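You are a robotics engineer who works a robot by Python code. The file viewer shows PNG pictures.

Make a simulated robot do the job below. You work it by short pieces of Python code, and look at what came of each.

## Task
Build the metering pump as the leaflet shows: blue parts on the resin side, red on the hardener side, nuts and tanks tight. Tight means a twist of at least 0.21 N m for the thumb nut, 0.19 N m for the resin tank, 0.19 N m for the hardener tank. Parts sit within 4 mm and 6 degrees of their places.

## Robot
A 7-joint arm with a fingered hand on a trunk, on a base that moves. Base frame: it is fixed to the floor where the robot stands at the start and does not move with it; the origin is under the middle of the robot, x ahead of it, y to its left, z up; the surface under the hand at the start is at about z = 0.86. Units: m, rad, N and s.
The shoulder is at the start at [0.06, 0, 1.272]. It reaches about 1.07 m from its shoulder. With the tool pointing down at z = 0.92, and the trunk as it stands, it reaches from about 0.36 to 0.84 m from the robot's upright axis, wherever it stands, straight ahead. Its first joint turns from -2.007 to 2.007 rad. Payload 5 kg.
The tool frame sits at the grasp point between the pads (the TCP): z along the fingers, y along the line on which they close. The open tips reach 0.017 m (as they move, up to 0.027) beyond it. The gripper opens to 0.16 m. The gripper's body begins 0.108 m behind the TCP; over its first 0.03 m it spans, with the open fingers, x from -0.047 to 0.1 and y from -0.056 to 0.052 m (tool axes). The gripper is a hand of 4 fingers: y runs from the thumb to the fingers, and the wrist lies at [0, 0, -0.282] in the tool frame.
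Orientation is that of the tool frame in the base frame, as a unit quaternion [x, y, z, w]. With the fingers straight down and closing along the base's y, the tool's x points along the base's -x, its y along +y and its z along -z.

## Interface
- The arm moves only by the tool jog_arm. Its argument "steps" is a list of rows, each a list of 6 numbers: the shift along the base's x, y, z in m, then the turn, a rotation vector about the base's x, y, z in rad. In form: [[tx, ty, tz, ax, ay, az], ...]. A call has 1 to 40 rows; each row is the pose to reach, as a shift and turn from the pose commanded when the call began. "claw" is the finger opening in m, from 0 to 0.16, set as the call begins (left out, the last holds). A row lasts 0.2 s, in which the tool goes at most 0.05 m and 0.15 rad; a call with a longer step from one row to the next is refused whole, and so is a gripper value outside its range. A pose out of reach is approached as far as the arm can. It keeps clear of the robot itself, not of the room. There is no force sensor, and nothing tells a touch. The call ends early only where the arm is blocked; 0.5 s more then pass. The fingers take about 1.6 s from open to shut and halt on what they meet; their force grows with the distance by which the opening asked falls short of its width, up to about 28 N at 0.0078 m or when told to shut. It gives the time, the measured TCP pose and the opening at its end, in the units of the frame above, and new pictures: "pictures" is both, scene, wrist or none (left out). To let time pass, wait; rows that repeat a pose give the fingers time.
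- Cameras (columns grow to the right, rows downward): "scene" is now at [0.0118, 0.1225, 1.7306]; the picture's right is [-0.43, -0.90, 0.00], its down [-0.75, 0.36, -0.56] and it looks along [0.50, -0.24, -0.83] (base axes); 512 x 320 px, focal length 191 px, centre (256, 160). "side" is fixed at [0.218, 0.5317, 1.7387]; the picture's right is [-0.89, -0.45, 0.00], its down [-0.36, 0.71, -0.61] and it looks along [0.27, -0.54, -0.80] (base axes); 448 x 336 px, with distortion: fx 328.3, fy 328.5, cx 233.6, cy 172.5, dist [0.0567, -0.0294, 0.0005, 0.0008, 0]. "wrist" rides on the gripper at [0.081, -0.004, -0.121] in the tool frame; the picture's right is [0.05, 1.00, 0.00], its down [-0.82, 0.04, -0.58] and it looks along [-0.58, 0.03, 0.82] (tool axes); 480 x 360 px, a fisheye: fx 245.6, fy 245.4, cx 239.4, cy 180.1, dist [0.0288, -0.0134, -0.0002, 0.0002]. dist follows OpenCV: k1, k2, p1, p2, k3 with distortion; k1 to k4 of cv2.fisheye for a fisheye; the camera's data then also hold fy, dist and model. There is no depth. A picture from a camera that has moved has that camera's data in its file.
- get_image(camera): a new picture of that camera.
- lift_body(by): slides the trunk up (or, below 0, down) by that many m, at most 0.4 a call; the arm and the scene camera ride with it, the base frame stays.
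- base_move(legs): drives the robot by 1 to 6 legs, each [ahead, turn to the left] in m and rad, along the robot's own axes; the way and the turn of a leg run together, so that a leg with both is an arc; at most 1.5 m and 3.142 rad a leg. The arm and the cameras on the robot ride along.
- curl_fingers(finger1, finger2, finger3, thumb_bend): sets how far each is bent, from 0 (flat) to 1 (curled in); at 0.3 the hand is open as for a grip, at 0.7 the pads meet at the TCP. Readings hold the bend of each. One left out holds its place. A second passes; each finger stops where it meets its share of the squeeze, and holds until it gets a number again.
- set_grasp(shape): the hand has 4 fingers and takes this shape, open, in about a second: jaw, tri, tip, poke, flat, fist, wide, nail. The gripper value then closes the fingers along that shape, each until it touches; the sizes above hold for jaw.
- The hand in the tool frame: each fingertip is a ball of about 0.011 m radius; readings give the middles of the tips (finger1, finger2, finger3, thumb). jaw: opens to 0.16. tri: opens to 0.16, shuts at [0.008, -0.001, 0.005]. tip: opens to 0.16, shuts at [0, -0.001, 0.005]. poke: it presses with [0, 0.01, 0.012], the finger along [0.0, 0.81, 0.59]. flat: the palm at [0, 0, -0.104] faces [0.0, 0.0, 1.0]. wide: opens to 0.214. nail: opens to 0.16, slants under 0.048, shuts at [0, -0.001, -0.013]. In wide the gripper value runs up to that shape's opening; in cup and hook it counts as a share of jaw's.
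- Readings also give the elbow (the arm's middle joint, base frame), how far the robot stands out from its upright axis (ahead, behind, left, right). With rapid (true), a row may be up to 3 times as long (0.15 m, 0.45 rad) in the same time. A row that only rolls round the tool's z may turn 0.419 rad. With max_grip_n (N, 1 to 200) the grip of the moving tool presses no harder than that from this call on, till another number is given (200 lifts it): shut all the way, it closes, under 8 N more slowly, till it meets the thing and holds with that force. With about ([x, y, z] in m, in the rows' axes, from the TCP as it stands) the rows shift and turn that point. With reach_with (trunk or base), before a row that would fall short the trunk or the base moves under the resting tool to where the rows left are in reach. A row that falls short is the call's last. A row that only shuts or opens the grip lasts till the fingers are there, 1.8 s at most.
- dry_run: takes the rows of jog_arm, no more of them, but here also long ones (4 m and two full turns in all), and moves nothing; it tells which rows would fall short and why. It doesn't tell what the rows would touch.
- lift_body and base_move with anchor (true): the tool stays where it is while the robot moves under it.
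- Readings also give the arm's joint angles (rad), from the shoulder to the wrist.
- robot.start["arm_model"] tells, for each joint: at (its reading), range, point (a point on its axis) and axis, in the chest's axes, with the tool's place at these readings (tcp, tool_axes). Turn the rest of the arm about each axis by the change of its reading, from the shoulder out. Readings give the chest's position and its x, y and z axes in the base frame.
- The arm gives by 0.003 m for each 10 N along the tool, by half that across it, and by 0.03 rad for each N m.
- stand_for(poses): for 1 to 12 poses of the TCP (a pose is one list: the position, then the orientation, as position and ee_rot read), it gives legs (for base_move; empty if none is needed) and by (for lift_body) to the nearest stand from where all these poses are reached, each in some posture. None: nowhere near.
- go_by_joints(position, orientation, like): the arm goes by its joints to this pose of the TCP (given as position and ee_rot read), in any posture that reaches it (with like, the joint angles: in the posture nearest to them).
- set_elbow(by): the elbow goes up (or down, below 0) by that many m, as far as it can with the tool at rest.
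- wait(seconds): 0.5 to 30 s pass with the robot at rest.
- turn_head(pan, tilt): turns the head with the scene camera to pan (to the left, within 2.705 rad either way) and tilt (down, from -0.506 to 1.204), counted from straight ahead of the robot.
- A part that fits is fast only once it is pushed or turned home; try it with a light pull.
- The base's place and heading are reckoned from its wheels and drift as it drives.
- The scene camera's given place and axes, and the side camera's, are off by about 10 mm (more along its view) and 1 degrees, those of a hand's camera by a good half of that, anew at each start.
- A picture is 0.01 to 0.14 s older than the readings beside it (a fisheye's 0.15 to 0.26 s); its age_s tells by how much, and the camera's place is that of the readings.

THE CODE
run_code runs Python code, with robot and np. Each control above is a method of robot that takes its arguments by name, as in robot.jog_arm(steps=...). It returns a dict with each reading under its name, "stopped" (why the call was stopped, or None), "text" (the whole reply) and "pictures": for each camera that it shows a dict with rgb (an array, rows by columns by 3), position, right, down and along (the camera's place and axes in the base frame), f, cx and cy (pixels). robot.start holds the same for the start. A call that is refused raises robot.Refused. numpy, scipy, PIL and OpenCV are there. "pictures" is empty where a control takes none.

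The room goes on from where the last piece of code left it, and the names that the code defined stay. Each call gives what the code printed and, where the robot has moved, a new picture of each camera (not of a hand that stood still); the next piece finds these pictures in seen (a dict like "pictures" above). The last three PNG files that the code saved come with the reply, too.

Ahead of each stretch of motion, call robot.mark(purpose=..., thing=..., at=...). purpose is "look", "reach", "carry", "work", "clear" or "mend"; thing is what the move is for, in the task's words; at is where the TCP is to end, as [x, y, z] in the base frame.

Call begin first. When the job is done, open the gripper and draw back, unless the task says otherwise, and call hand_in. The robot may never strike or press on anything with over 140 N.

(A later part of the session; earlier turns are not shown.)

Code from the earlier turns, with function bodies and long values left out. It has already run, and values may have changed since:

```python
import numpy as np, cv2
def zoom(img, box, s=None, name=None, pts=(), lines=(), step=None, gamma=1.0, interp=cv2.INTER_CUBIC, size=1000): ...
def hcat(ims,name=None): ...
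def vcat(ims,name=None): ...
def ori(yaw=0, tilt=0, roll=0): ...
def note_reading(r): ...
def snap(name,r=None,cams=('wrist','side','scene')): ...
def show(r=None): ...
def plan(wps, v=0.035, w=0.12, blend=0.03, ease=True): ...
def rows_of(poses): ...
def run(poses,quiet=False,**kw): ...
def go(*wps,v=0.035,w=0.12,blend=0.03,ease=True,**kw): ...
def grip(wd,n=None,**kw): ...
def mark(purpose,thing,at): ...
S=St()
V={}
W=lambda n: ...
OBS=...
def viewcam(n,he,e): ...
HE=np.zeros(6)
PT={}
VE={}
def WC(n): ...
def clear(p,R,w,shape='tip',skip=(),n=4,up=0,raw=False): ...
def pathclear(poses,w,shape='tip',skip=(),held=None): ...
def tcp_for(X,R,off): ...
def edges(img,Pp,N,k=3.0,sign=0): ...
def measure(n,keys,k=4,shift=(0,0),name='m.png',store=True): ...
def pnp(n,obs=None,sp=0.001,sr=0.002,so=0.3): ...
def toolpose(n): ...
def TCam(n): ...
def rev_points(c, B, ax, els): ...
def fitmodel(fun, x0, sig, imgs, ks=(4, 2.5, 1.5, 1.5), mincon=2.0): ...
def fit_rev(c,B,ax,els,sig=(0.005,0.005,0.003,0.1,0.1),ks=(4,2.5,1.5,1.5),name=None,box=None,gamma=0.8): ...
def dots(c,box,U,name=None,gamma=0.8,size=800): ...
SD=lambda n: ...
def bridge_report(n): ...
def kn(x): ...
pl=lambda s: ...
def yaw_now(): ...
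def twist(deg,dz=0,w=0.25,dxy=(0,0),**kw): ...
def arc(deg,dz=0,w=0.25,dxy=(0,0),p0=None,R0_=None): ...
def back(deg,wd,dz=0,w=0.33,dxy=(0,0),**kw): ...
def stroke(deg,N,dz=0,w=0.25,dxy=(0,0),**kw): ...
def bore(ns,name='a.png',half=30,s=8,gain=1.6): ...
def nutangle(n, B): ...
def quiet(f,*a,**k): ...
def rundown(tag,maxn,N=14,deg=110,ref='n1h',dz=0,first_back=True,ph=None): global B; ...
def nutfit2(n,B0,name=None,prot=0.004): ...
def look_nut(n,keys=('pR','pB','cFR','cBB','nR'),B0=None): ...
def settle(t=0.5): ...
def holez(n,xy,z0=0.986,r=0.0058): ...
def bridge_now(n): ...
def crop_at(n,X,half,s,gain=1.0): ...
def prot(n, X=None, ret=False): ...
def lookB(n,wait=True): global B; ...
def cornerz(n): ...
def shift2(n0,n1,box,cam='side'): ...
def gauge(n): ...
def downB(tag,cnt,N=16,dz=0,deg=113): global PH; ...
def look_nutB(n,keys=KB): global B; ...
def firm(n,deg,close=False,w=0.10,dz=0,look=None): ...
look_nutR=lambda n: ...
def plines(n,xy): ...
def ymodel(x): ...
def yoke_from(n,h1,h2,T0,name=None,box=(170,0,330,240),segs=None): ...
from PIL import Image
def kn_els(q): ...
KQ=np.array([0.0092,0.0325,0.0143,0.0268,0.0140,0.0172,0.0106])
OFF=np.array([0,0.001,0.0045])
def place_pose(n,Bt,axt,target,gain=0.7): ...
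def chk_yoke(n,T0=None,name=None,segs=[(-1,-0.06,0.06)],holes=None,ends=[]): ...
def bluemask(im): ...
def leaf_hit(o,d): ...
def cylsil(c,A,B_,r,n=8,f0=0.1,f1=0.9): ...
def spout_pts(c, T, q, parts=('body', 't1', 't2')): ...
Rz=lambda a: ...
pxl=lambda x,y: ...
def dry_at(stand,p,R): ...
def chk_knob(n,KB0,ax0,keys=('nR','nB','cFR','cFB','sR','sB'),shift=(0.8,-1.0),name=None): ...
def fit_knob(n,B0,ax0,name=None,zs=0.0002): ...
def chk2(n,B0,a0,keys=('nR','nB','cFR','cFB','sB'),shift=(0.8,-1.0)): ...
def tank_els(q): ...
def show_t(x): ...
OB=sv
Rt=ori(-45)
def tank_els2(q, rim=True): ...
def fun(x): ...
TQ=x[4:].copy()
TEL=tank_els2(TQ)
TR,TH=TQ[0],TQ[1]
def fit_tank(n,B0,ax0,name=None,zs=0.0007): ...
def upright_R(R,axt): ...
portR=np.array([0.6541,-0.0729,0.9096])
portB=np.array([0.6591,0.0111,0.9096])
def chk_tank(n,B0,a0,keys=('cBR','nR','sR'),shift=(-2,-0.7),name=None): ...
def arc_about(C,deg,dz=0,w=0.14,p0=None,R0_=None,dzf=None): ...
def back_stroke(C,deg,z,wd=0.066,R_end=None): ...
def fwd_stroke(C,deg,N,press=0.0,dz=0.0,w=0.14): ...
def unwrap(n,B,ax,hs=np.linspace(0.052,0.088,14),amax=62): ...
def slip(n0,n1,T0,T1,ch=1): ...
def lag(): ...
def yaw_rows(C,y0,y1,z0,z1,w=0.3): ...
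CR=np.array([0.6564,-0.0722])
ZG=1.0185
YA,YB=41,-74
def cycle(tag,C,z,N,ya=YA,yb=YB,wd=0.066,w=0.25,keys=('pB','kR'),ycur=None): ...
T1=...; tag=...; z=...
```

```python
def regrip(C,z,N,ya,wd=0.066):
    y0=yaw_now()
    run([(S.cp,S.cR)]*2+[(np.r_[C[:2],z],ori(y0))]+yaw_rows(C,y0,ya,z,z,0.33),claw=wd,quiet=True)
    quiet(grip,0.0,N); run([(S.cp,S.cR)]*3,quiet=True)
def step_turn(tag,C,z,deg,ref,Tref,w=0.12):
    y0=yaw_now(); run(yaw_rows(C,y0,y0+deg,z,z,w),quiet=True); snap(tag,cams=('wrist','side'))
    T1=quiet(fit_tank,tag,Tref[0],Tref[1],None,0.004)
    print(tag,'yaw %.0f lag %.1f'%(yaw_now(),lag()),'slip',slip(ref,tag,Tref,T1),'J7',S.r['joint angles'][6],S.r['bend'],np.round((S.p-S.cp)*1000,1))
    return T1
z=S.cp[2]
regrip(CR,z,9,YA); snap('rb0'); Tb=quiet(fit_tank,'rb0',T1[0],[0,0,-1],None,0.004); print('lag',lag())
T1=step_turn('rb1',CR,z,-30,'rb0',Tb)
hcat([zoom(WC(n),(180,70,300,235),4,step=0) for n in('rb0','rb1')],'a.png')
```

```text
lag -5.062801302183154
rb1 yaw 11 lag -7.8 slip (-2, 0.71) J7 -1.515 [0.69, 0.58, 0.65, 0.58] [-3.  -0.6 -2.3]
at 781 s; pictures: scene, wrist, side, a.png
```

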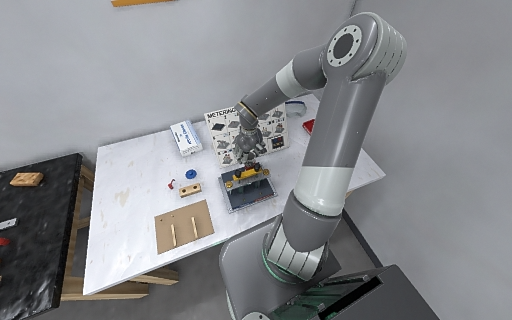

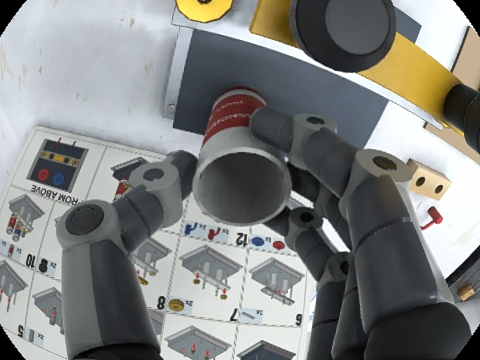

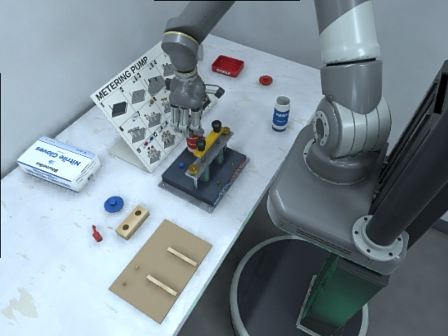

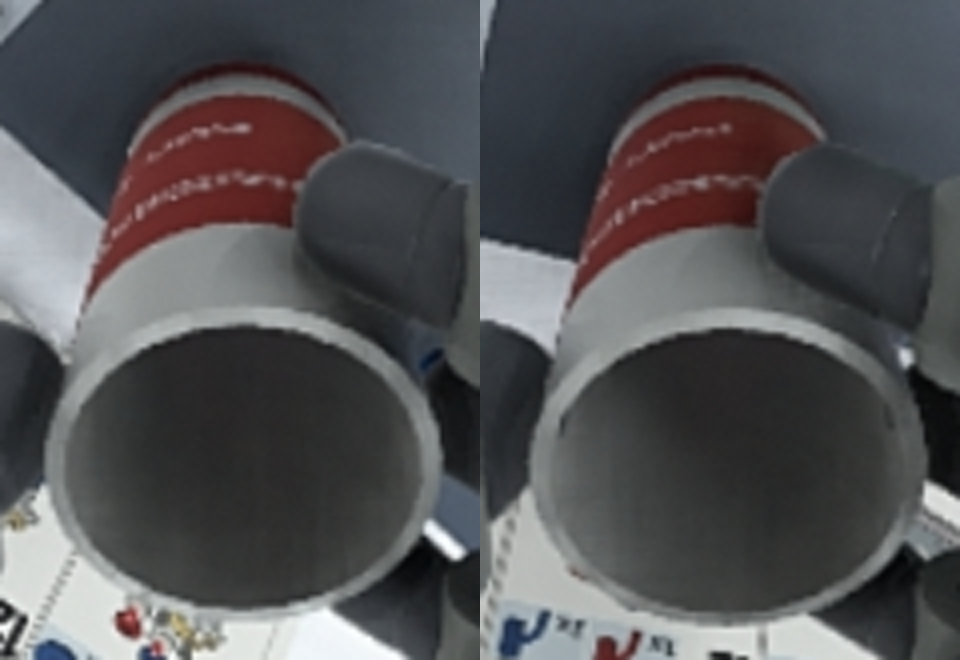

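```python
T1=step_turn('rb2',CR,z,-85,'rb0',Tb,w=0.2)
print(shift2('r12','rb2',(185,114,202,130)))
s_=slip('rb0','rb2',Tb,T1); tag='rb2'; t0='rb0'
if abs(s_[0])<=8 and s_[1]>0.5:
    tag='ra6'; t0='ra6s'; z-=0.0005
    T0,T1=cycle(tag,CR,z,9,w=0.2)
    print(shift2('r12',tag,(185,114,202,130)))
hcat([zoom(WC(n),(180,70,300,235),4,step=0) for n in(t0,tag)],'a.png')
```

```text
rb2 yaw -74 lag -5.5 slip (-2, 0.81) J7 -0.208 [0.69, 0.58, 0.65, 0.58] [-2.2 -0.9 -0.5]
[0.89 0.31 1.19]
ra6 t 792 lag -6.9 -> 14.5 slip (-40, 0.51) foot [ 0.6528 -0.0724  0.9001] in tool [-0.0026  0.0014  0.1135] err [-3.9  0.9 -0.2] [0.68, 0.58, 0.65, 0.57] [0.72, 0.58, 0.64, 0.58]
[0.84 0.38 1.12]
at 792 s; pictures: scene, wrist, side, a.png
```

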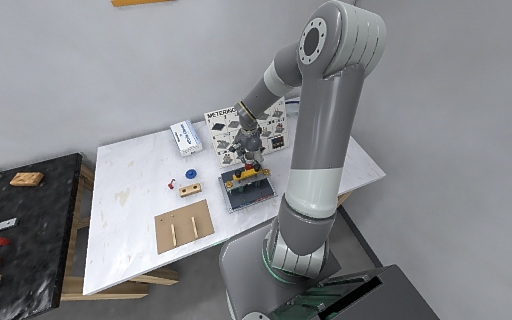

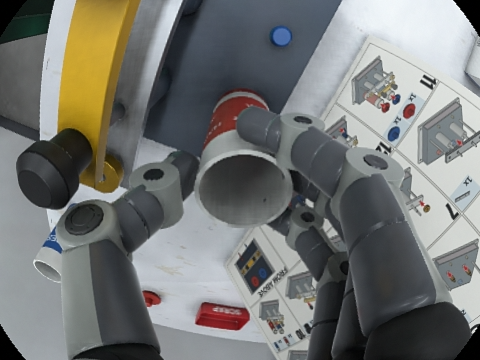

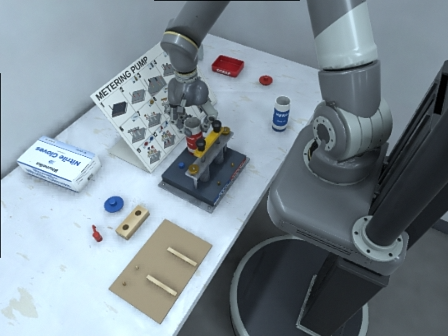

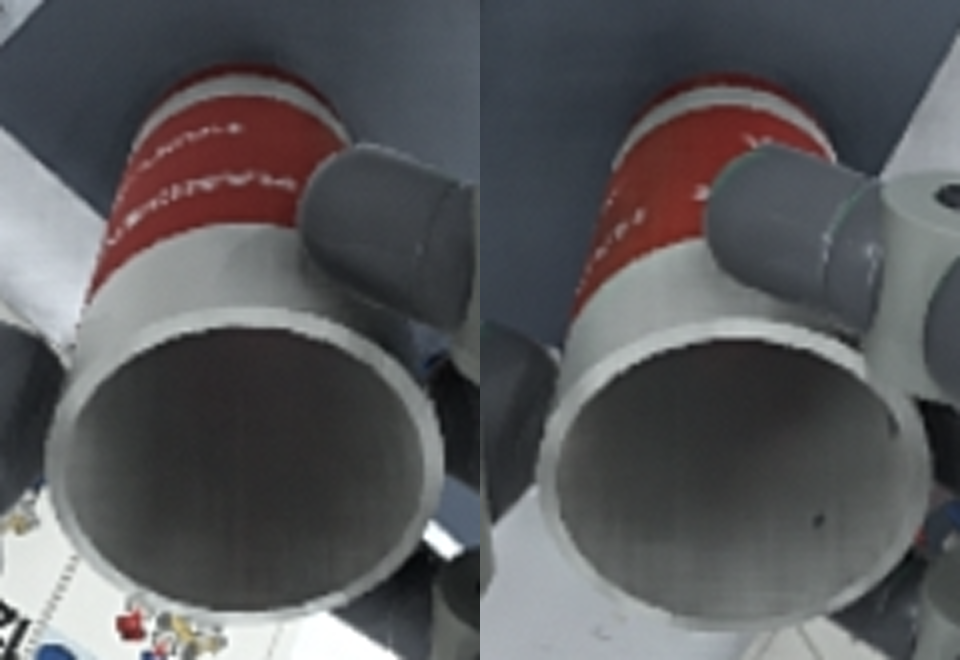

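```python
OB['tankRi']=('c',portR[0],portR[1],0.0273,0.899,1.0235)
TBp=np.array([0.4542,-0.3407,0.9835])+[0.002,0.001,0]
ph=tcp_for(TBp+[0,0,0.028],Rt,OFF)
mark('clear','hardener tank',S.cp+[0,0,0.06])
quiet(grip,0.072)
wps=[(S.cp+[0.002,0,0.05],ori(-70)),(np.array([0.63,-0.16,1.10]),ori(-60)),(ph+[0.02,0.03,0.05],Rt),(ph,Rt)]
poses=plan(wps,v=0.04,w=0.12,blend=0.025); print(pathclear(poses,0.074,'jaw'))
r=robot.dry_run(steps=rows_of(poses)); print(r['text'][:200])
snap('rb9'); print('lag open',lag())
```

```text
tankRi/th_tip@0 9 knobR/th@0 11 knobRt/th@0 13 yoke/th@0 16 tankB/f2_tip@12 21 of 13 rows
every row is in reach
fingertips at the last pose, as now bent (base frame): [[0.465, -0.287, 1.01], [0.487, -0.308, 1.008], [0.508, -0.33, 1.009], [0.418, -0.376, 1.011]]
lag open -3.863542736863333
at 794 s; pictures: scene, wrist, side
```

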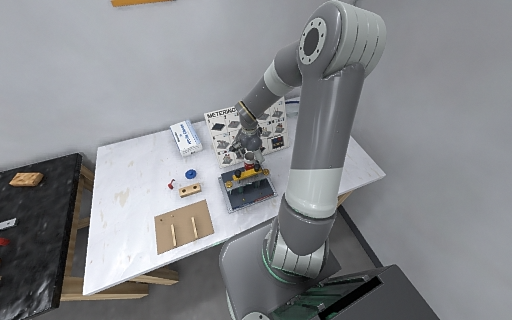

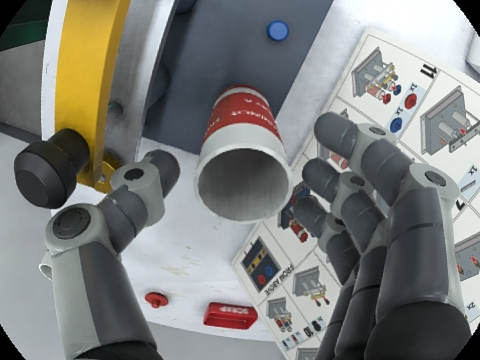

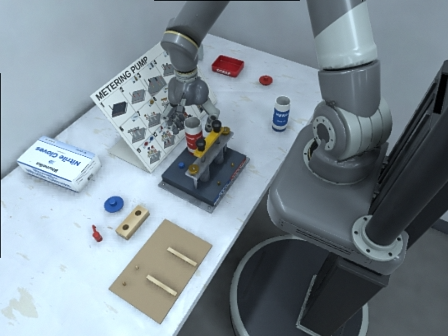

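```python
ims=[];uw=[]
for n in('rb2','ra6s','ra6','rb9'):
    ims.append(zoom(WC(n),(190,75,290,160),5,step=0))
    T=quiet(fit_tank,n,np.array([0,0,0.1135]),[0,0,-1],None,0.004); print(n,T)
    u=unwrap(n,*T,hs=np.linspace(0.095,0.03,60),amax=75); uw.append(Image.fromarray(u).resize((u.shape[1]*3,180),Image.BICUBIC))
vcat([hcat(ims[:2]),hcat(ims[2:])],'a.png'); vcat(uw,'b.png')
hcat([zoom(SD(n),(175,105,215,160),7,step=0) for n in('rb2','ra6s','ra6','rb9')],'c.png')
```

```text
rb2 (array([-0.001 ,  0.0002,  0.1136]), array([ 0.0059,  0.0068, -1.    ]))
ra6s (array([-0.    ,  0.0005,  0.1134]), array([ 0.0002,  0.002 , -1.    ]))
ra6 (array([-0.0026,  0.0014,  0.1135]), array([ 0.0071,  0.0052, -1.    ]))
rb9 (array([0.001 , 0.0012, 0.1133]), array([ 0.0068,  0.0054, -1.    ]))
at 794 s; pictures: a.png, b.png, c.png
```

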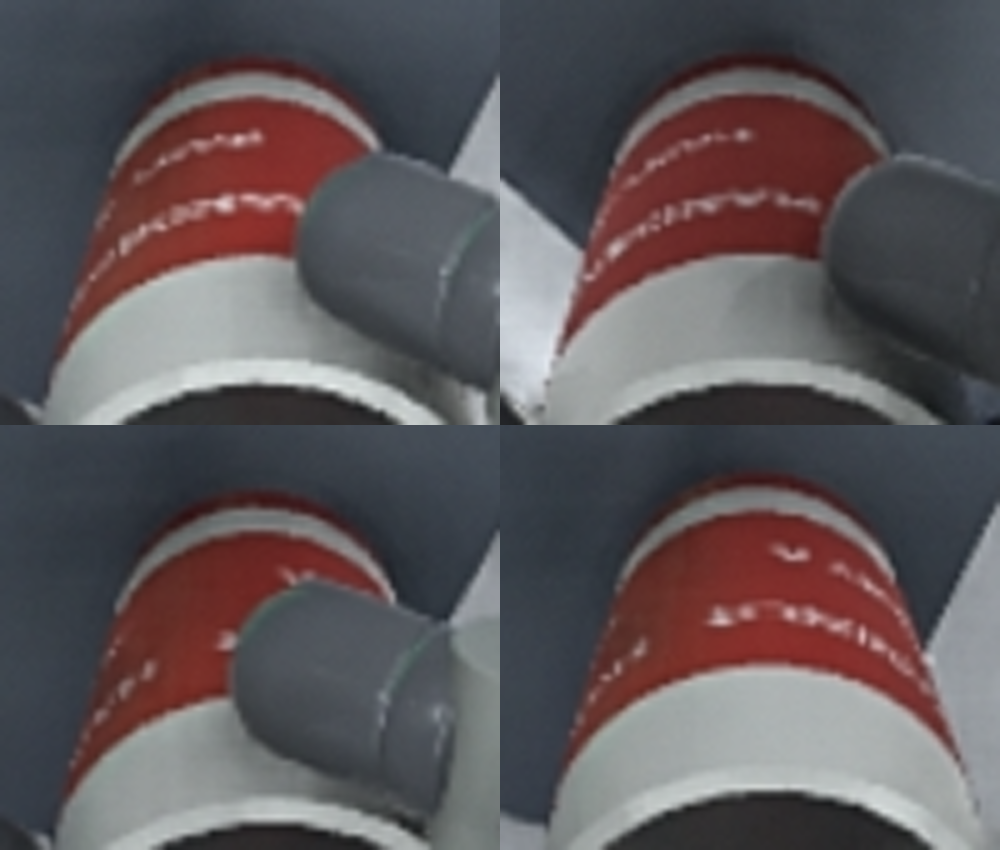

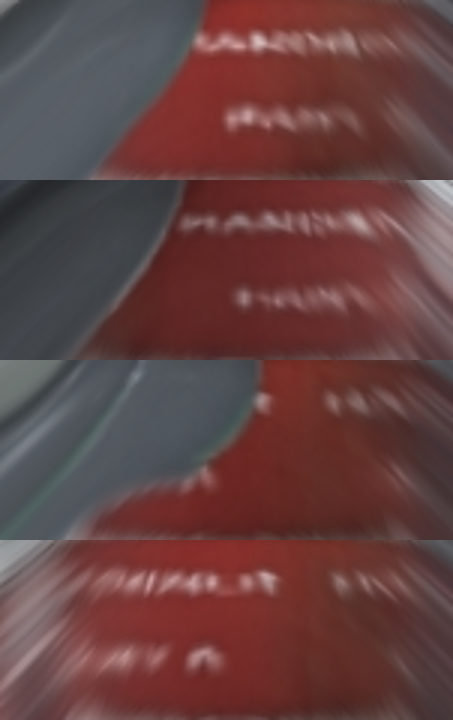

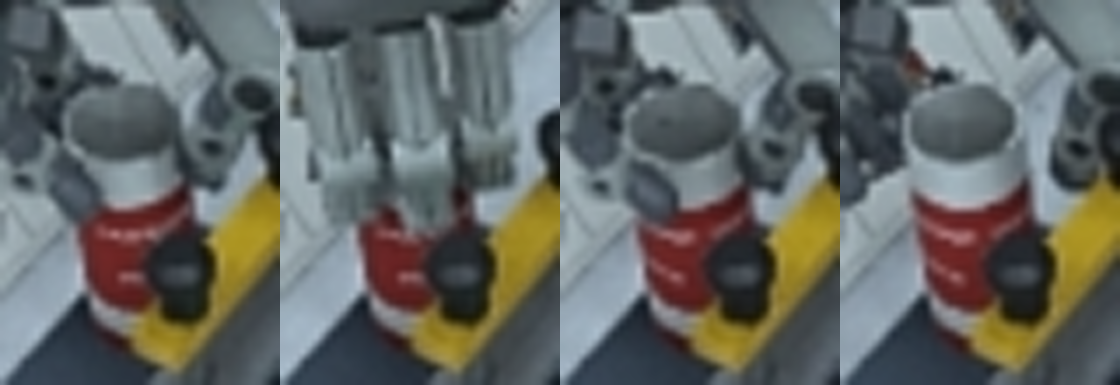

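```python
run(poses[:3],quiet=True) if False else None
mark('reach','resin tank',TBp+[0,0,-0.009])
run(poses,claw=0.076); settle(); snap('b0')
c=WC('b0'); X0=c.atz((241,154),0.9835)
B,ax,im=fit_rev(c,np.r_[TBp[:2],0.8595],[0,0,1],TEL,sig=(0.004,0.004,0.0007,0.002,0.002),ks=(4,2.5,1.5,1.2),name='a.png')
```

```text
t=796.6 stop None p [ 0.4523 -0.3408  1.0159] err mm [-3.2 -0.4 -0.1] rot err mrad [-0.8 -1.8 -5. ] w 0.075 bend [0.51, 0.51, 0.51, 0.51]
   tips [[0.0294, 0.048, 0.0063], [0.0005, 0.0494, 0.0058], [-0.0299, 0.0481, 0.0062], [-0.0003, -0.0493, 0.0037]] J [1.497, 0.457, 0.592, 2.232, -0.639, 0.663, -1.503] chest [0.1563, -0.0012, 1.2765]
fit B [ 0.4554 -0.339   0.8603] ax [0.0011 0.0014 1.    ] sd [0.1 0.1 0.3 1.3 1.4] res 0.16
at 797 s; pictures: scene, wrist, side, a.png
```

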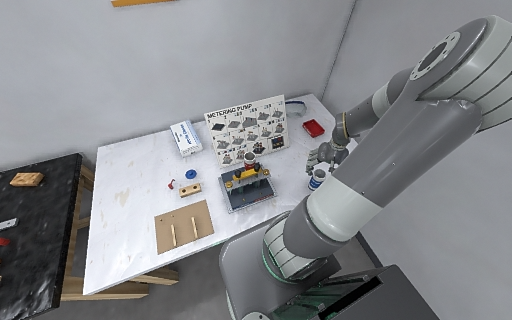

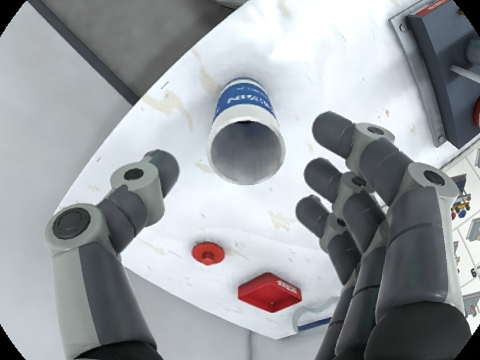

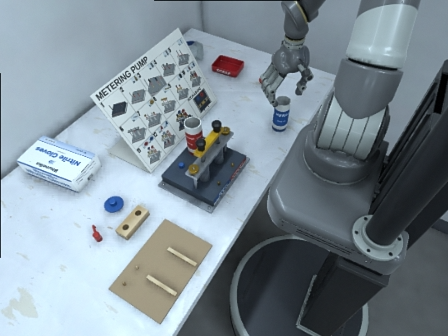

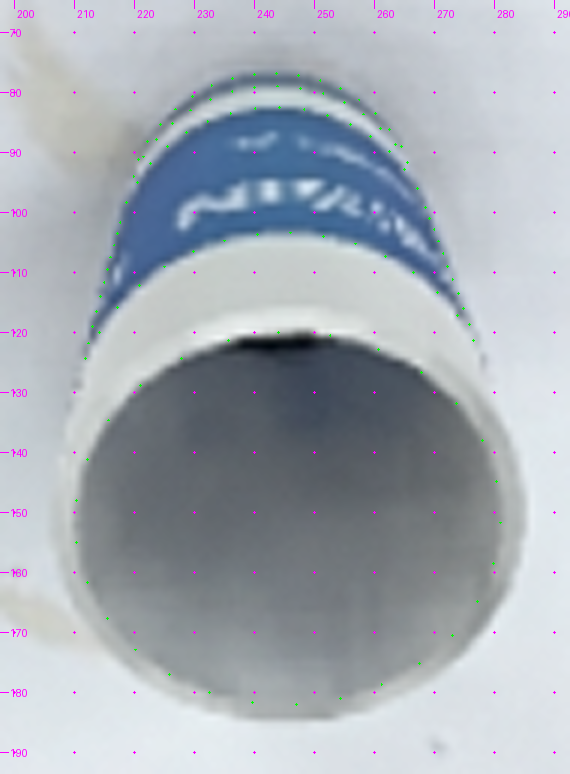

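```python
p_,R_=toolpose('b0'); tgt=tcp_for(B+[0,0,TH-0.0125],Rt,np.array([0,-0.0008,0.0045]))
pg=V['b0']['cp']+(tgt-p_); print(pg-S.cp)
go((pg+[0,0,0.02],Rt),(pg,Rt),v=0.018,blend=0.01,claw=0.07)
settle(); snap('b1')
B1,ax,im=fit_rev(WC('b1'),B,[0,0,1],TEL,sig=(0.003,0.003,0.0007,0.002,0.002),ks=(2.5,1.5,1.2,1.2))
p_,R_=toolpose('b1'); g=R_.inv().apply(B1+[0,0,TH-0.0125]-p_); print('grip point in tool',g)
if np.hypot(g[0],g[1]+0.0008)<0.002 and abs(g[2]-0.0045)<0.0025:
    grip(0.0,15); r=robot.wait(seconds=1.0); note_reading(r); show()
    mark('carry','resin tank',[0.659,0.011,1.02])
    go((S.cp+[0,0,0.02],None),v=0.008)
    settle(); snap('b2')
    TB,Tax=fit_tank('b2',np.array([0,-0.002,0.1155]),[0,0.01,-1],'a.png',zs=0.003)
```

```text
[ 0.0036  0.0032 -0.0397]
t=798.3 stop None p [ 0.4564 -0.3378  0.9749] err mm [-2.7 -0.6 -1.4] rot err mrad [ 1.1 -2.6 -6.8] w 0.0697 bend [0.52, 0.52, 0.52, 0.53]
   tips [[0.0301, 0.0461, 0.0056], [-0.0006, 0.0459, 0.007], [-0.0292, 0.0457, 0.0056], [0.0003, -0.0474, 0.0042]] J [1.407, 0.546, 0.504, 2.231, -0.703, 0.562, -1.384] chest [0.1565, -0.0015, 1.2764]
fit B [ 0.455  -0.3395  0.8597] ax [0.0002 0.0029 1.    ] sd [0.1 0.1 0.2 1.  1.2] res 0.14
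grip point in tool [ 0.0012 -0.0002  0.0038]
t=800.3 stop None p [ 0.4559 -0.3378  0.9753] err mm [-3.2 -0.6 -1. ] rot err mrad [ 0.3 -4.5 -6.8] w 0.0444 bend [0.62, 0.57, 0.62, 0.58]
   tips [[0.0295, 0.0264, 0.0061], [0.0001, 0.0358, 0.0079], [-0.0298, 0.0271, 0.0055], [0.0005, -0.0383, 0.0043]] J [1.407, 0.545, 0.504, 2.231, -0.705, 0.562, -1.384] chest [0.1563, -0.0014, 1.2764]
t=801.3 stop None p [ 0.4561 -0.3376  0.9752] err mm [-3.  -0.4 -1.1] rot err mrad [ 1.1 -2.6 -6.8] w 0.037 bend [0.66, 0.57, 0.67, 0.57]
   tips [[0.0296, 0.0176, 0.0074], [0.0001, 0.0358, 0.0079], [-0.0298, 0.016, 0.0075], [0.0005, -0.0383, 0.0043]] J [1.408, 0.545, 0.504, 2.231, -0.703, 0.562, -1.384] chest [0.1564, -0.0014, 1.2764]
t=802.8 stop None p [ 0.458  -0.3386  0.9963] err mm [-1.1 -1.4 -0. ] rot err mrad [ 1.1 -2.6 -6.8] w 0.0366 bend [0.67, 0.58, 0.68, 0.58]
   tips [[0.03, 0.017, 0.0064], [0.0003, 0.0344, 0.0059], [-0.0294, 0.0151, 0.006], [0.0007, -0.0375, 0.0032]] J [1.443, 0.501, 0.546, 2.231, -0.668, 0.613, -1.438] chest [0.1564, -0.0014, 1.2764]
b2 grip [ 0.003   0.0006 -0.0007] foot [-0.0014 -0.0013  0.1102] ax [ 0.0393  0.0169 -0.9991] res 0.44
at 803 s; pictures: scene, wrist, side, a.png
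```

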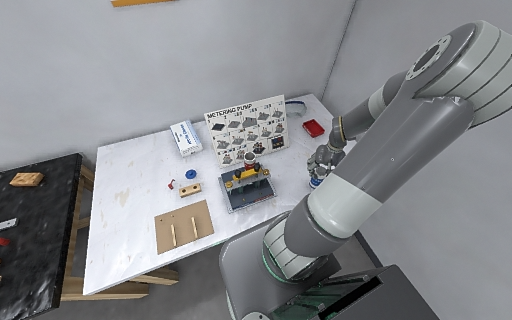

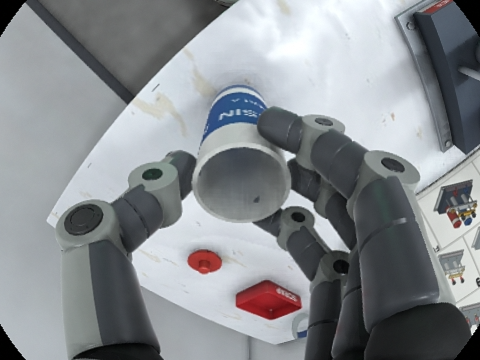

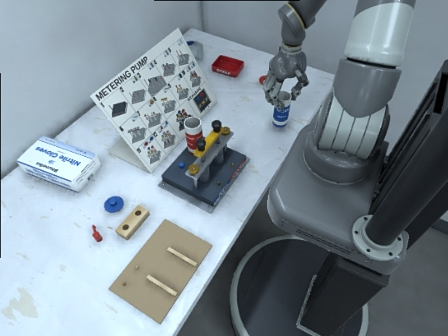

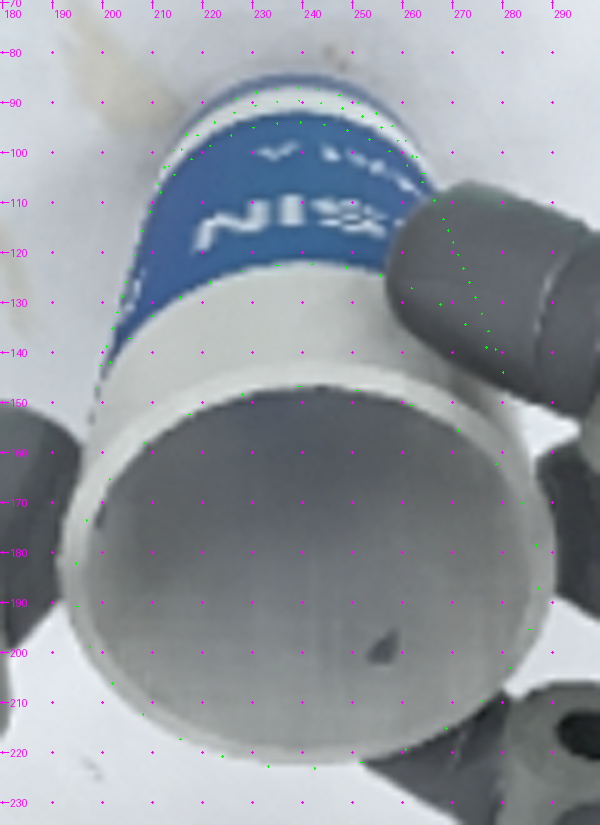

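```python
def fit_tank(n,B0,ax0,name=None,zs=0.0007):
    t=TCam(n); ax0=np.array(ax0,float); ax0/=np.linalg.norm(ax0); G0=B0+ax0*(TH-0.013)
    def mk(x):
        ax=np.r_[x[3:5],-1]; ax/=np.linalg.norm(ax); return x[:3]-ax*(TH-0.013),ax
    def pts(x):
        B,ax=mk(x); return [rev_points(t,B,ax,TEL)]
    best=None
    for dx,da in((0,0),(0.0015,0),(-0.0015,0),(0,0.018),(0,-0.018)):
        x,sd_,tg,res=fitmodel(pts,np.r_[G0+[dx,0,0],ax0[:2]/abs(ax0[2])+[da,0]],[.003,.003,zs,.08,.08],[t.rgb],ks=(2.5,1.5,1.2,1.2))
        U,N=pts(x)[0]; d,mx=edges(t.rgb,U,N,1.5); sc=np.mean(np.minimum(mx,30)*np.exp(-d**2/0.3))
        if best is None or sc>best[0]: best=(sc,x,res)
    sc,x,res=best
    B,ax=mk(x); print(n,'grip',x[:3],'foot',B,'ax',ax,'res %.2f'%res)
    if name: dots(t,(180,70,300,235),pts(x)[0][0],name,size=900)
    return B,ax
TB,Tax=fit_tank('b2',np.array([0.001,-0.0013,0.1148]),[0,0.017,-1],'a.png',zs=0.002)
OB.pop('tankB',None)
Rs=upright_R(ori(38),Tax)
ph=np.r_[portB[:2],0.9096+0.011]-Rs.apply(TB)+np.array([0.002,0.001,0.001])
held=np.array([np.r_[TB+Tax*h+[0.02*np.cos(a),0.02*np.sin(a),0],0.007] for h in np.linspace(0.007,0.117,8) for a in np.linspace(0,2*np.pi,10,endpoint=False)])
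# over the top of the red tank
wps=[(S.cp+[0.02,0.01,0.06],ori(-42)),(np.array([0.63,-0.24,1.165]),ori(-5)),(np.array([0.668,-0.10,1.172]),ori(20)),(np.r_[ph[0]+0.003,ph[1]+0.006,1.168],Rs),(ph+[0,0,0.06],Rs),(ph,Rs)]
poses=plan(wps,v=0.033,w=0.1,blend=0.025); print(pathclear(poses,0.05,'jaw',held=held,skip=('table',)))
r=robot.dry_run(steps=rows_of(poses)); print(r['text'][:200])
```

```text
b2 grip [0.0014 0.0007 0.0038] foot [ 0.0004 -0.0013  0.1148] ax [ 0.0085  0.0181 -0.9998] res 0.15
knobB/f1@22 16 portB/held@22 17 yoke/f1@22 18 knobBt/f1@22 19 plate/held@22 22 of 23 rows
every row is in reach
fingertips at the last pose, as now bent (base frame): [[0.626, 0.007, 1.03], [0.639, 0.039, 1.03], [0.675, 0.042, 1.03], [0.683, -0.018, 1.031]]
at 803 s; pictures: scene, wrist, side, a.png
```

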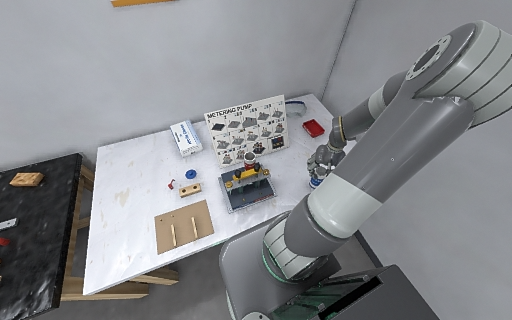

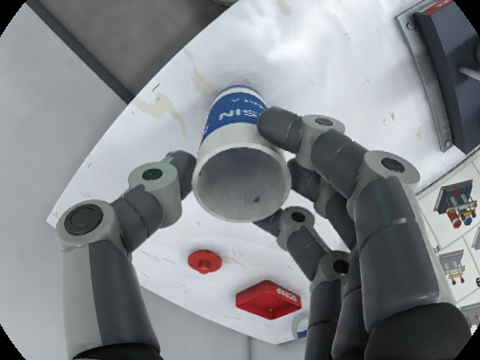

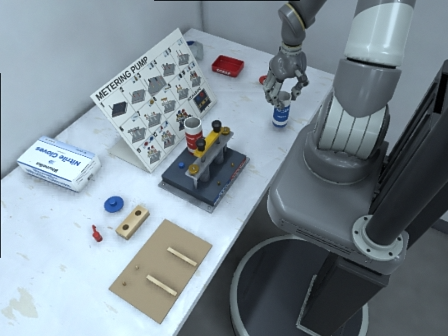

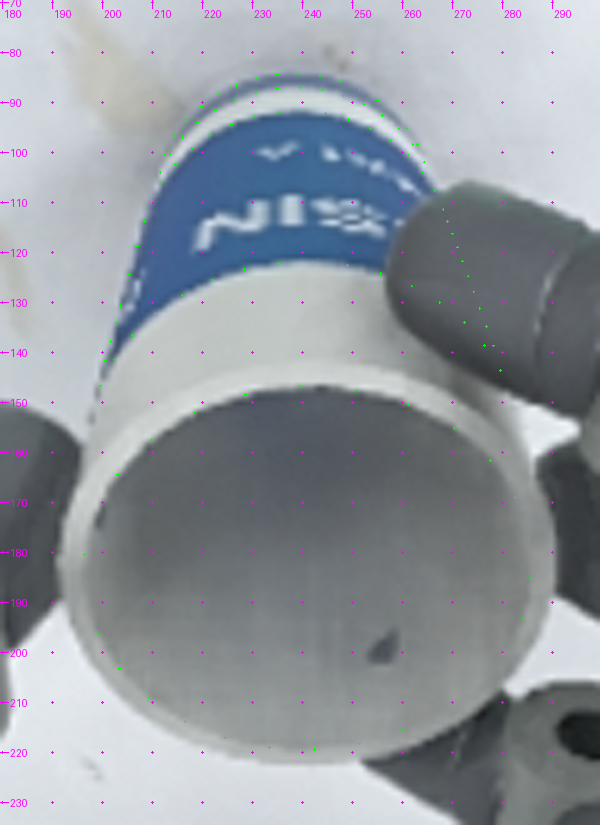

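```python
run(poses); settle(); snap('b3')
Image.fromarray(W('b3').rgb).resize((960,720),Image.LANCZOS).save('a.png')
TB,Tax=fit_tank('b3',TB,Tax,None,zs=0.002)
c=WC('b3')
for k_ in('cBR','cBB','sR','sB','nR','nB','kR','leafR','cFR','cFB'): print(k_,c.proj(PT[k_]).round(1))
```

```text
t=808.3 stop None p [0.6594 0.0107 1.0349] err mm [-3.3 -1.6 -1.5] rot err mrad [ 2.7  3.2 -5.2] w 0.0362 bend [0.67, 0.58, 0.68, 0.58]
   tips [[0.03, 0.017, 0.0064], [0.0003, 0.0344, 0.0059], [-0.0294, 0.0151, 0.006], [0.0007, -0.0375, 0.0032]] J [0.756, 0.604, 0.916, 2.119, -0.916, 0.899, -1.866] chest [0.1562, -0.0013, 1.276]
b3 grip [0.0013 0.0007 0.0037] foot [ 0.0009 -0.0014  0.1147] ax [ 0.0036  0.0194 -0.9998] res 0.14
cBR [112.5  44.2]
cBB [257.5 160.4]
sR [183.1 -84.7]
sB [376.8 108.9]
nR [281.5 -52.9]
nB [343.5  12.3]
kR [253.5 -97.2]
leafR [5.2 3.8]
cFR [241.8 -97. ]
cFB [382.3  49.8]
at 809 s; pictures: scene, wrist, side, a.png
```

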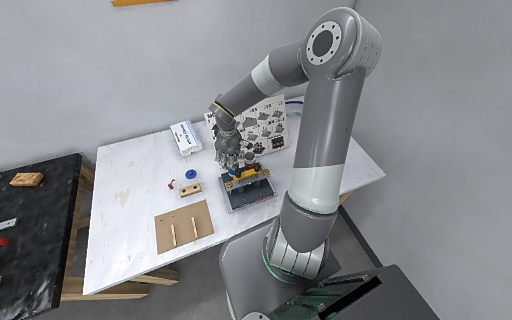

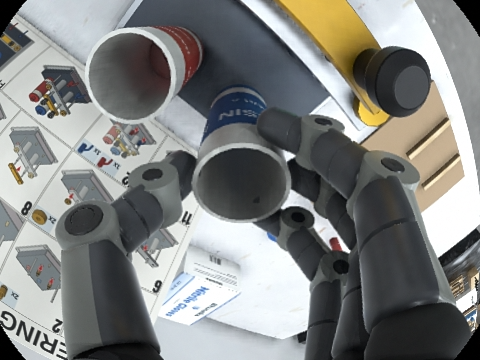

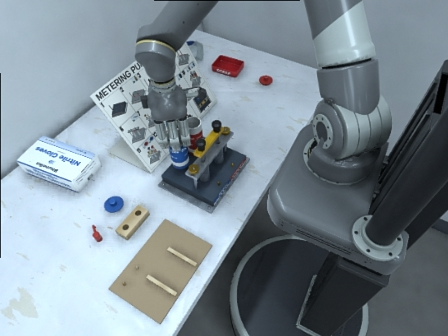

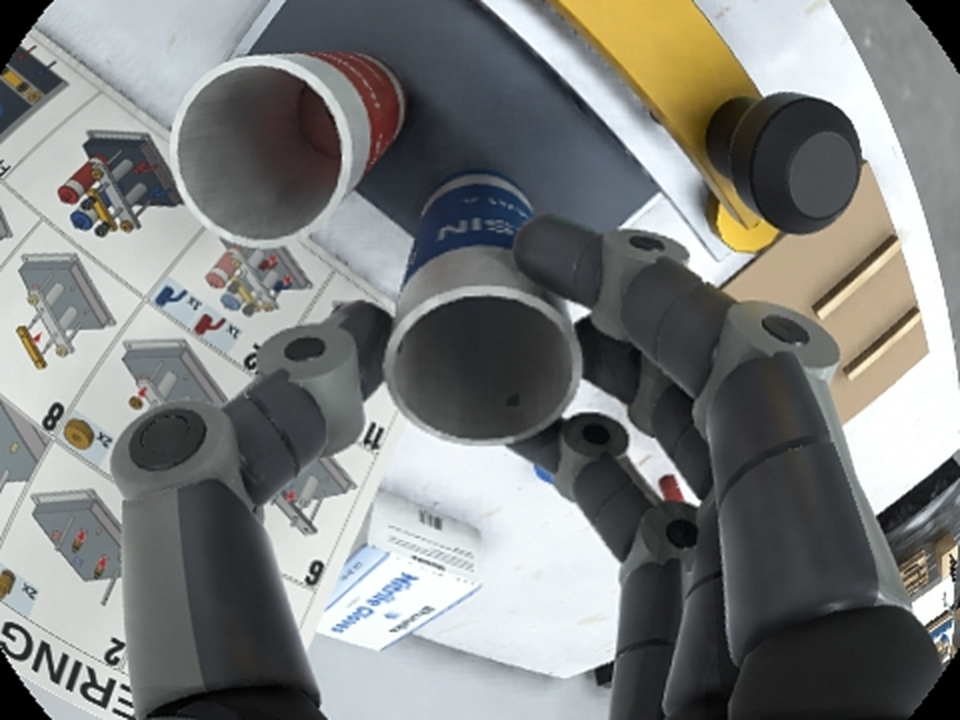

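```python
def seg_pts(c,A,B_,f0,f1,n=12):
    P=A+(B_-A)*np.linspace(f0,f1,n)[:,None]; U=c.proj(P); T=c.proj(P+(B_-A)*1e-3)-U; T/=np.linalg.norm(T,axis=1)[:,None]
    return U,np.stack([T[:,1],-T[:,0]],1)
def pnp_model(n,parts,name='a.png',e0=None,ks=(3.5,2.5,1.5,1.2),box=(60,0,450,170)):
    def fun(e):
        c=viewcam(n,HE,e); o=[f(c) for f in parts]; return [(np.vstack([a for a,b in o]),np.vstack([b for a,b in o]))]
    e,sd_,tg,res=fitmodel(fun,np.zeros(6) if e0 is None else e0,[.002]*3+[.003]*3,[W(n).rgb],ks=ks)
    VE[n]=e; print('pnp',n,np.round(e*1000,1),'sd',np.round(sd_*1000,1),'res %.2f'%res)
    p,R=toolpose(n); print('  true tcp',p,'true-cmd mm',np.round((p-V[n]['cp'])*1000,1),'rot mrad',np.round((R*V[n]['cR'].inv()).as_rotvec()*1000,1))
    if name: dots(WC(n),box,fun(e)[0][0],name,size=1200)
    return e
partsB=[lambda c:seg_pts(c,PT['cBR'],PT['cBB'],0.47,0.63),lambda c:seg_pts(c,PT['cBB'],PT['cFB'],0.37,0.47),lambda c:seg_pts(c,PT['cBR'],PT['cFR'],0.12,0.28),
  lambda c:rev_points(c,np.array([0.6541,-0.0727,0.8992]),[0,0,1],[('top',TQ[1],TQ[2]),('near',0,TR),('near',TQ[5],TR)]),
  lambda c:rev_points(c,np.array([0.5694,0.0167,1.0388]),[0,0,1],[('top',KQ[1],KQ[0])])]
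e=pnp_model('b3',partsB)
p_,R_=toolpose('b3'); print('foot world',p_+R_.apply(TB),'axis',R_.apply(Tax),'port',portB)
```

```text
pnp b3 [ 0.4  0.2 -0.7  4.8  5.1 -1. ] sd [0.1 0.1 0.1 1.2 1.  1.1] res 0.25
  true tcp [0.662  0.0108 1.0333] true-cmd mm [-0.7 -1.5 -3.2] rot mrad [ 6.4  8.7 -8.5]
foot world [0.6591 0.0109 0.9186] axis [ 0.0117 -0.0024  0.9999] port [0.6591 0.0111 0.9096]
at 809 s; pictures: a.png
```

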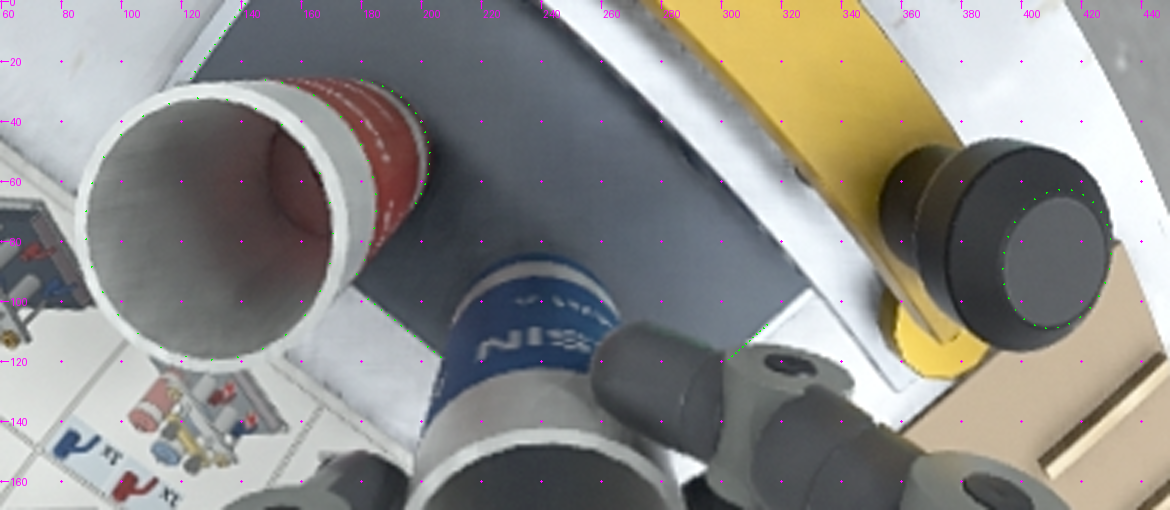

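```python
p1,R1=place_pose('b3',TB,Tax,np.r_[portB[:2],0.912],gain=0.6); print((p1-S.cp)*1000)
mark('work','resin tank',p1+[0,0,-0.012])
go((p1,R1),(p1+[0,0,-0.007],R1),v=0.003,blend=0.002)
settle(); snap('b4')
TB,Tax=fit_tank('b4',TB,Tax,None,zs=0.002)
e=pnp_model('b4',partsB,e0=VE['b3'])
p_,R_=toolpose('b4'); print('foot world',p_+R_.apply(TB),'axis',R_.apply(Tax),'port',portB)
```

```text
[-0.8497  0.3353 -6.5752]
t=810.6 stop None p [0.6602 0.0119 1.0216] err mm [-1.7 -0.8 -1.2] rot err mrad [ 1.1  0.7 -7.7] w 0.0362 bend [0.67, 0.58, 0.68, 0.58]
   tips [[0.03, 0.017, 0.0064], [0.0003, 0.0344, 0.0059], [-0.0294, 0.0151, 0.006], [0.0007, -0.0375, 0.0032]] J [0.733, 0.616, 0.89, 2.131, -0.941, 0.86, -1.82] chest [0.1565, -0.0012, 1.276]
b4 grip [0.0013 0.0007 0.0037] foot [ 0.0009 -0.0015  0.1147] ax [ 0.0034  0.0201 -0.9998] res 0.13
pnp b4 [ 0.1 -1.  -0.9  0.5  6.2 -3.3] sd [0.1 0.1 0.1 0.9 0.9 0.9] res 0.17
  true tcp [0.6613 0.0116 1.0215] true-cmd mm [-0.5 -1.  -1.4] rot mrad [  2.7   8.1 -10.4]
foot world [0.6593 0.0111 0.9068] axis [0.0038 0.0036 1.    ] port [0.6591 0.0111 0.9096]
at 811 s; pictures: scene, wrist, side, a.png
```

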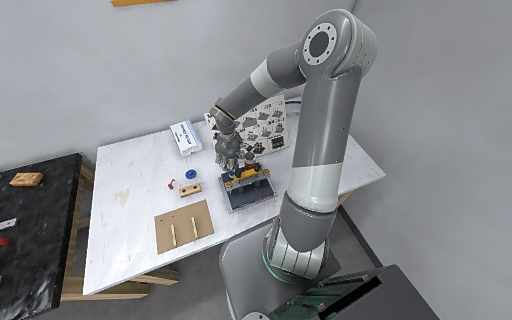

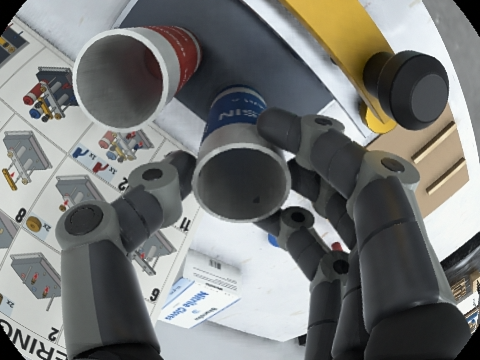

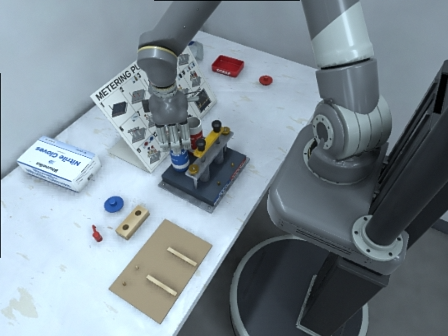

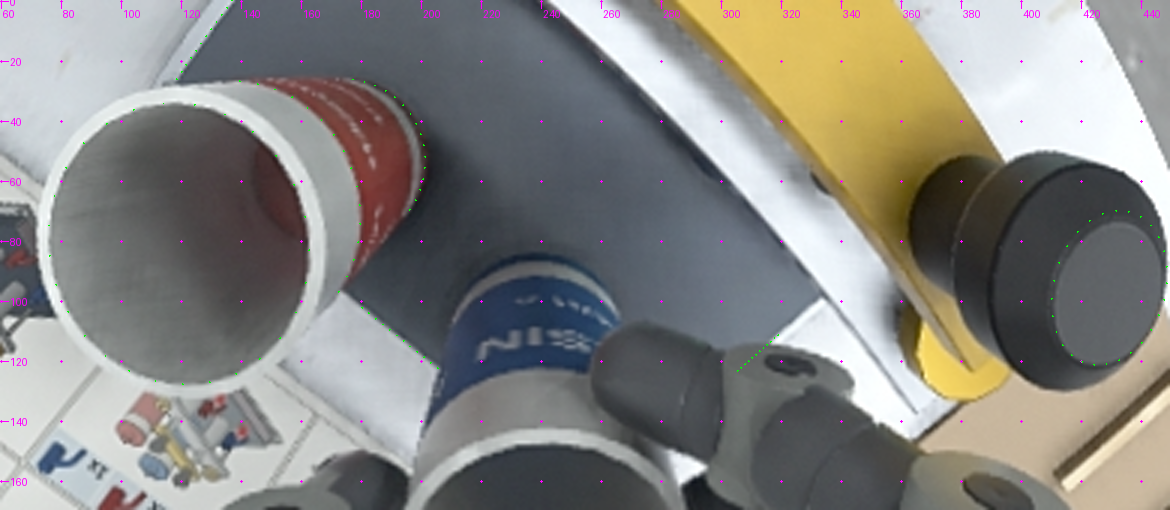

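```python
print('yaw        ',' '.join('%3d'%v for v in range(-80,51,10)))
for z in(1.014,1.017,1.02,1.03,1.036):
    for w_ in(0.05,0.062,0.066):
        print('%.3f %.3f'%(z,w_),' '.join('%3d'%int(round(clear(np.r_[portB[:2],z],ori(yaw),w_,'jaw',raw=True)*1000)) for yaw in range(-80,51,10)))
go((S.cp+[0,0,-0.004],None),v=0.0025)
settle(); snap('b5')
TB,Tax=fit_tank('b5',TB,Tax,None,zs=0.002)
e=pnp_model('b5',partsB,e0=VE['b4'],name=None)
p_,R_=toolpose('b5'); print('foot world',p_+R_.apply(TB),'axis',R_.apply(Tax),'port',portB)
```

```text
yaw         -80 -70 -60 -50 -40 -30 -20 -10   0  10  20  30  40  50
1.014 0.050   0  10  19  22  15   8   3   0  -1   1   6  12   8  -1
1.014 0.062   0  10  17  21  13   5  -1  -5  -5  -2   3  10   6  -1
1.014 0.066   0  10  17  21  13   5  -2  -6  -7  -4   2  10   5  -2
1.017 0.050   1  10  20  22  15   9   3   0   0   2   7  13   8   0
1.017 0.062   1  10  19  22  13   6   0  -4  -4  -1   4  11   6  -1
1.017 0.066   1  10  18  21  13   5  -1  -5  -6  -3   3  10   5  -1
1.020 0.050   2  11  21  23  16   9   4   1   1   3   8  13   8   0
1.020 0.062   2  11  20  22  14   6   1  -3  -3  -1   4  11   7  -1
1.020 0.066   2  11  19  22  13   6  -1  -4  -5  -2   3  11   6  -1
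1.030 0.050   7  14  23  24  17  11   7   4   4   6  10  15   9   2
1.030 0.062   6  13  23  23  15   8   3  -1  -1   1   6  13   9   1
1.030 0.066   5  13  22  22  14   7   1  -2  -3   0   5  12   8   1
1.036 0.050   9  16  25  25  18  13   9   6   6   8  11  17  10   3
1.036 0.062   8  15  24  23  16  10   5   2   1   3   8  14   9   2
1.036 0.066   8  15  24  23  15   9   3   0   0   2   7  13   9   1
t=811.9 stop None p [0.6595 0.0116 1.0207] err mm [-2.4 -1.1  1.9] rot err mrad [ 1.1  0.7 -7.7] w 0.0363 bend [0.67, 0.58, 0.68, 0.58]
   tips [[0.0296, 0.0158, 0.0055], [0.0003, 0.0344, 0.0059], [-0.0304, 0.014, 0.0055], [0.0007, -0.0375, 0.0032]] J [0.73, 0.621, 0.885, 2.131, -0.944, 0.855, -1.817] chest [0.156, -0.0013, 1.2761]
b5 grip [0.0014 0.0007 0.0033] foot [ 0.0009 -0.0012  0.1143] ax [ 0.004   0.0173 -0.9998] res 0.14
pnp b5 [ 0.7 -0.2 -1.3  3.   7.4 -3.7] sd [0.1 0.1 0.1 0.9 0.9 0.8] res 0.17
  true tcp [0.6612 0.0115 1.0194] true-cmd mm [-0.7 -1.2  0.6] rot mrad [  2.3   6.8 -10.7]
foot world [0.6592 0.0111 0.9051] axis [0.0038 0.0014 1.    ] port [0.6591 0.0111 0.9096]
at 812 s; pictures: scene, wrist, side
```

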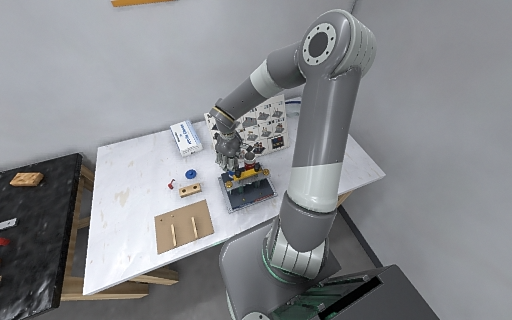

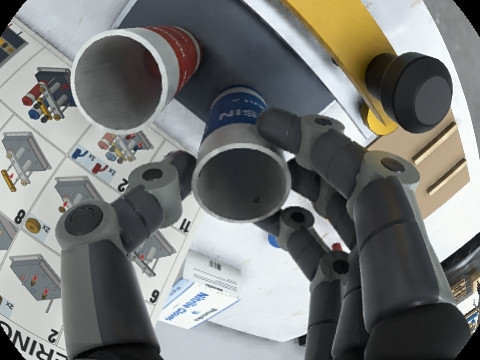

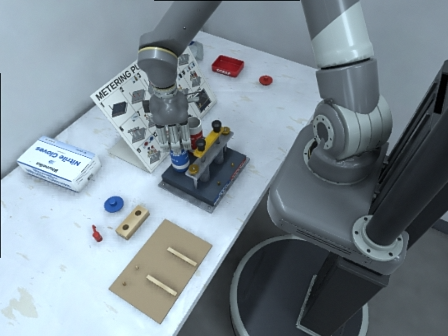

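```python
G=TB+Tax*(TH-0.013); CB=S.cp+S.cR.apply(G); print(CB)
run(arc_about(CB,-30,dz=0.0002)); settle(); snap('b6')
c=WC('b6'); p_,R_=toolpose('b6')
Image.fromarray(c.rgb).resize((960,720),Image.LANCZOS).save('a.png')
zoom(SD('b6'),(150,95,230,175),11,'b.png')
```

```text
[0.6603 0.0124 1.0155]
t=814.0 stop None p [0.6598 0.0113 1.0205] err mm [-2.  -0.6  1.5] rot err mrad [-0.3 -0.7 -5.6] w 0.0364 bend [0.67, 0.58, 0.68, 0.58]
   tips [[0.0296, 0.0158, 0.0055], [0.0003, 0.0344, 0.0059], [-0.0304, 0.014, 0.0055], [0.0007, -0.0375, 0.0032]] J [0.675, 0.581, 0.81, 2.136, -0.86, 0.806, -1.339] chest [0.1563, -0.0007, 1.2763]
at 814 s; pictures: scene, wrist, side, a.png, b.png
```

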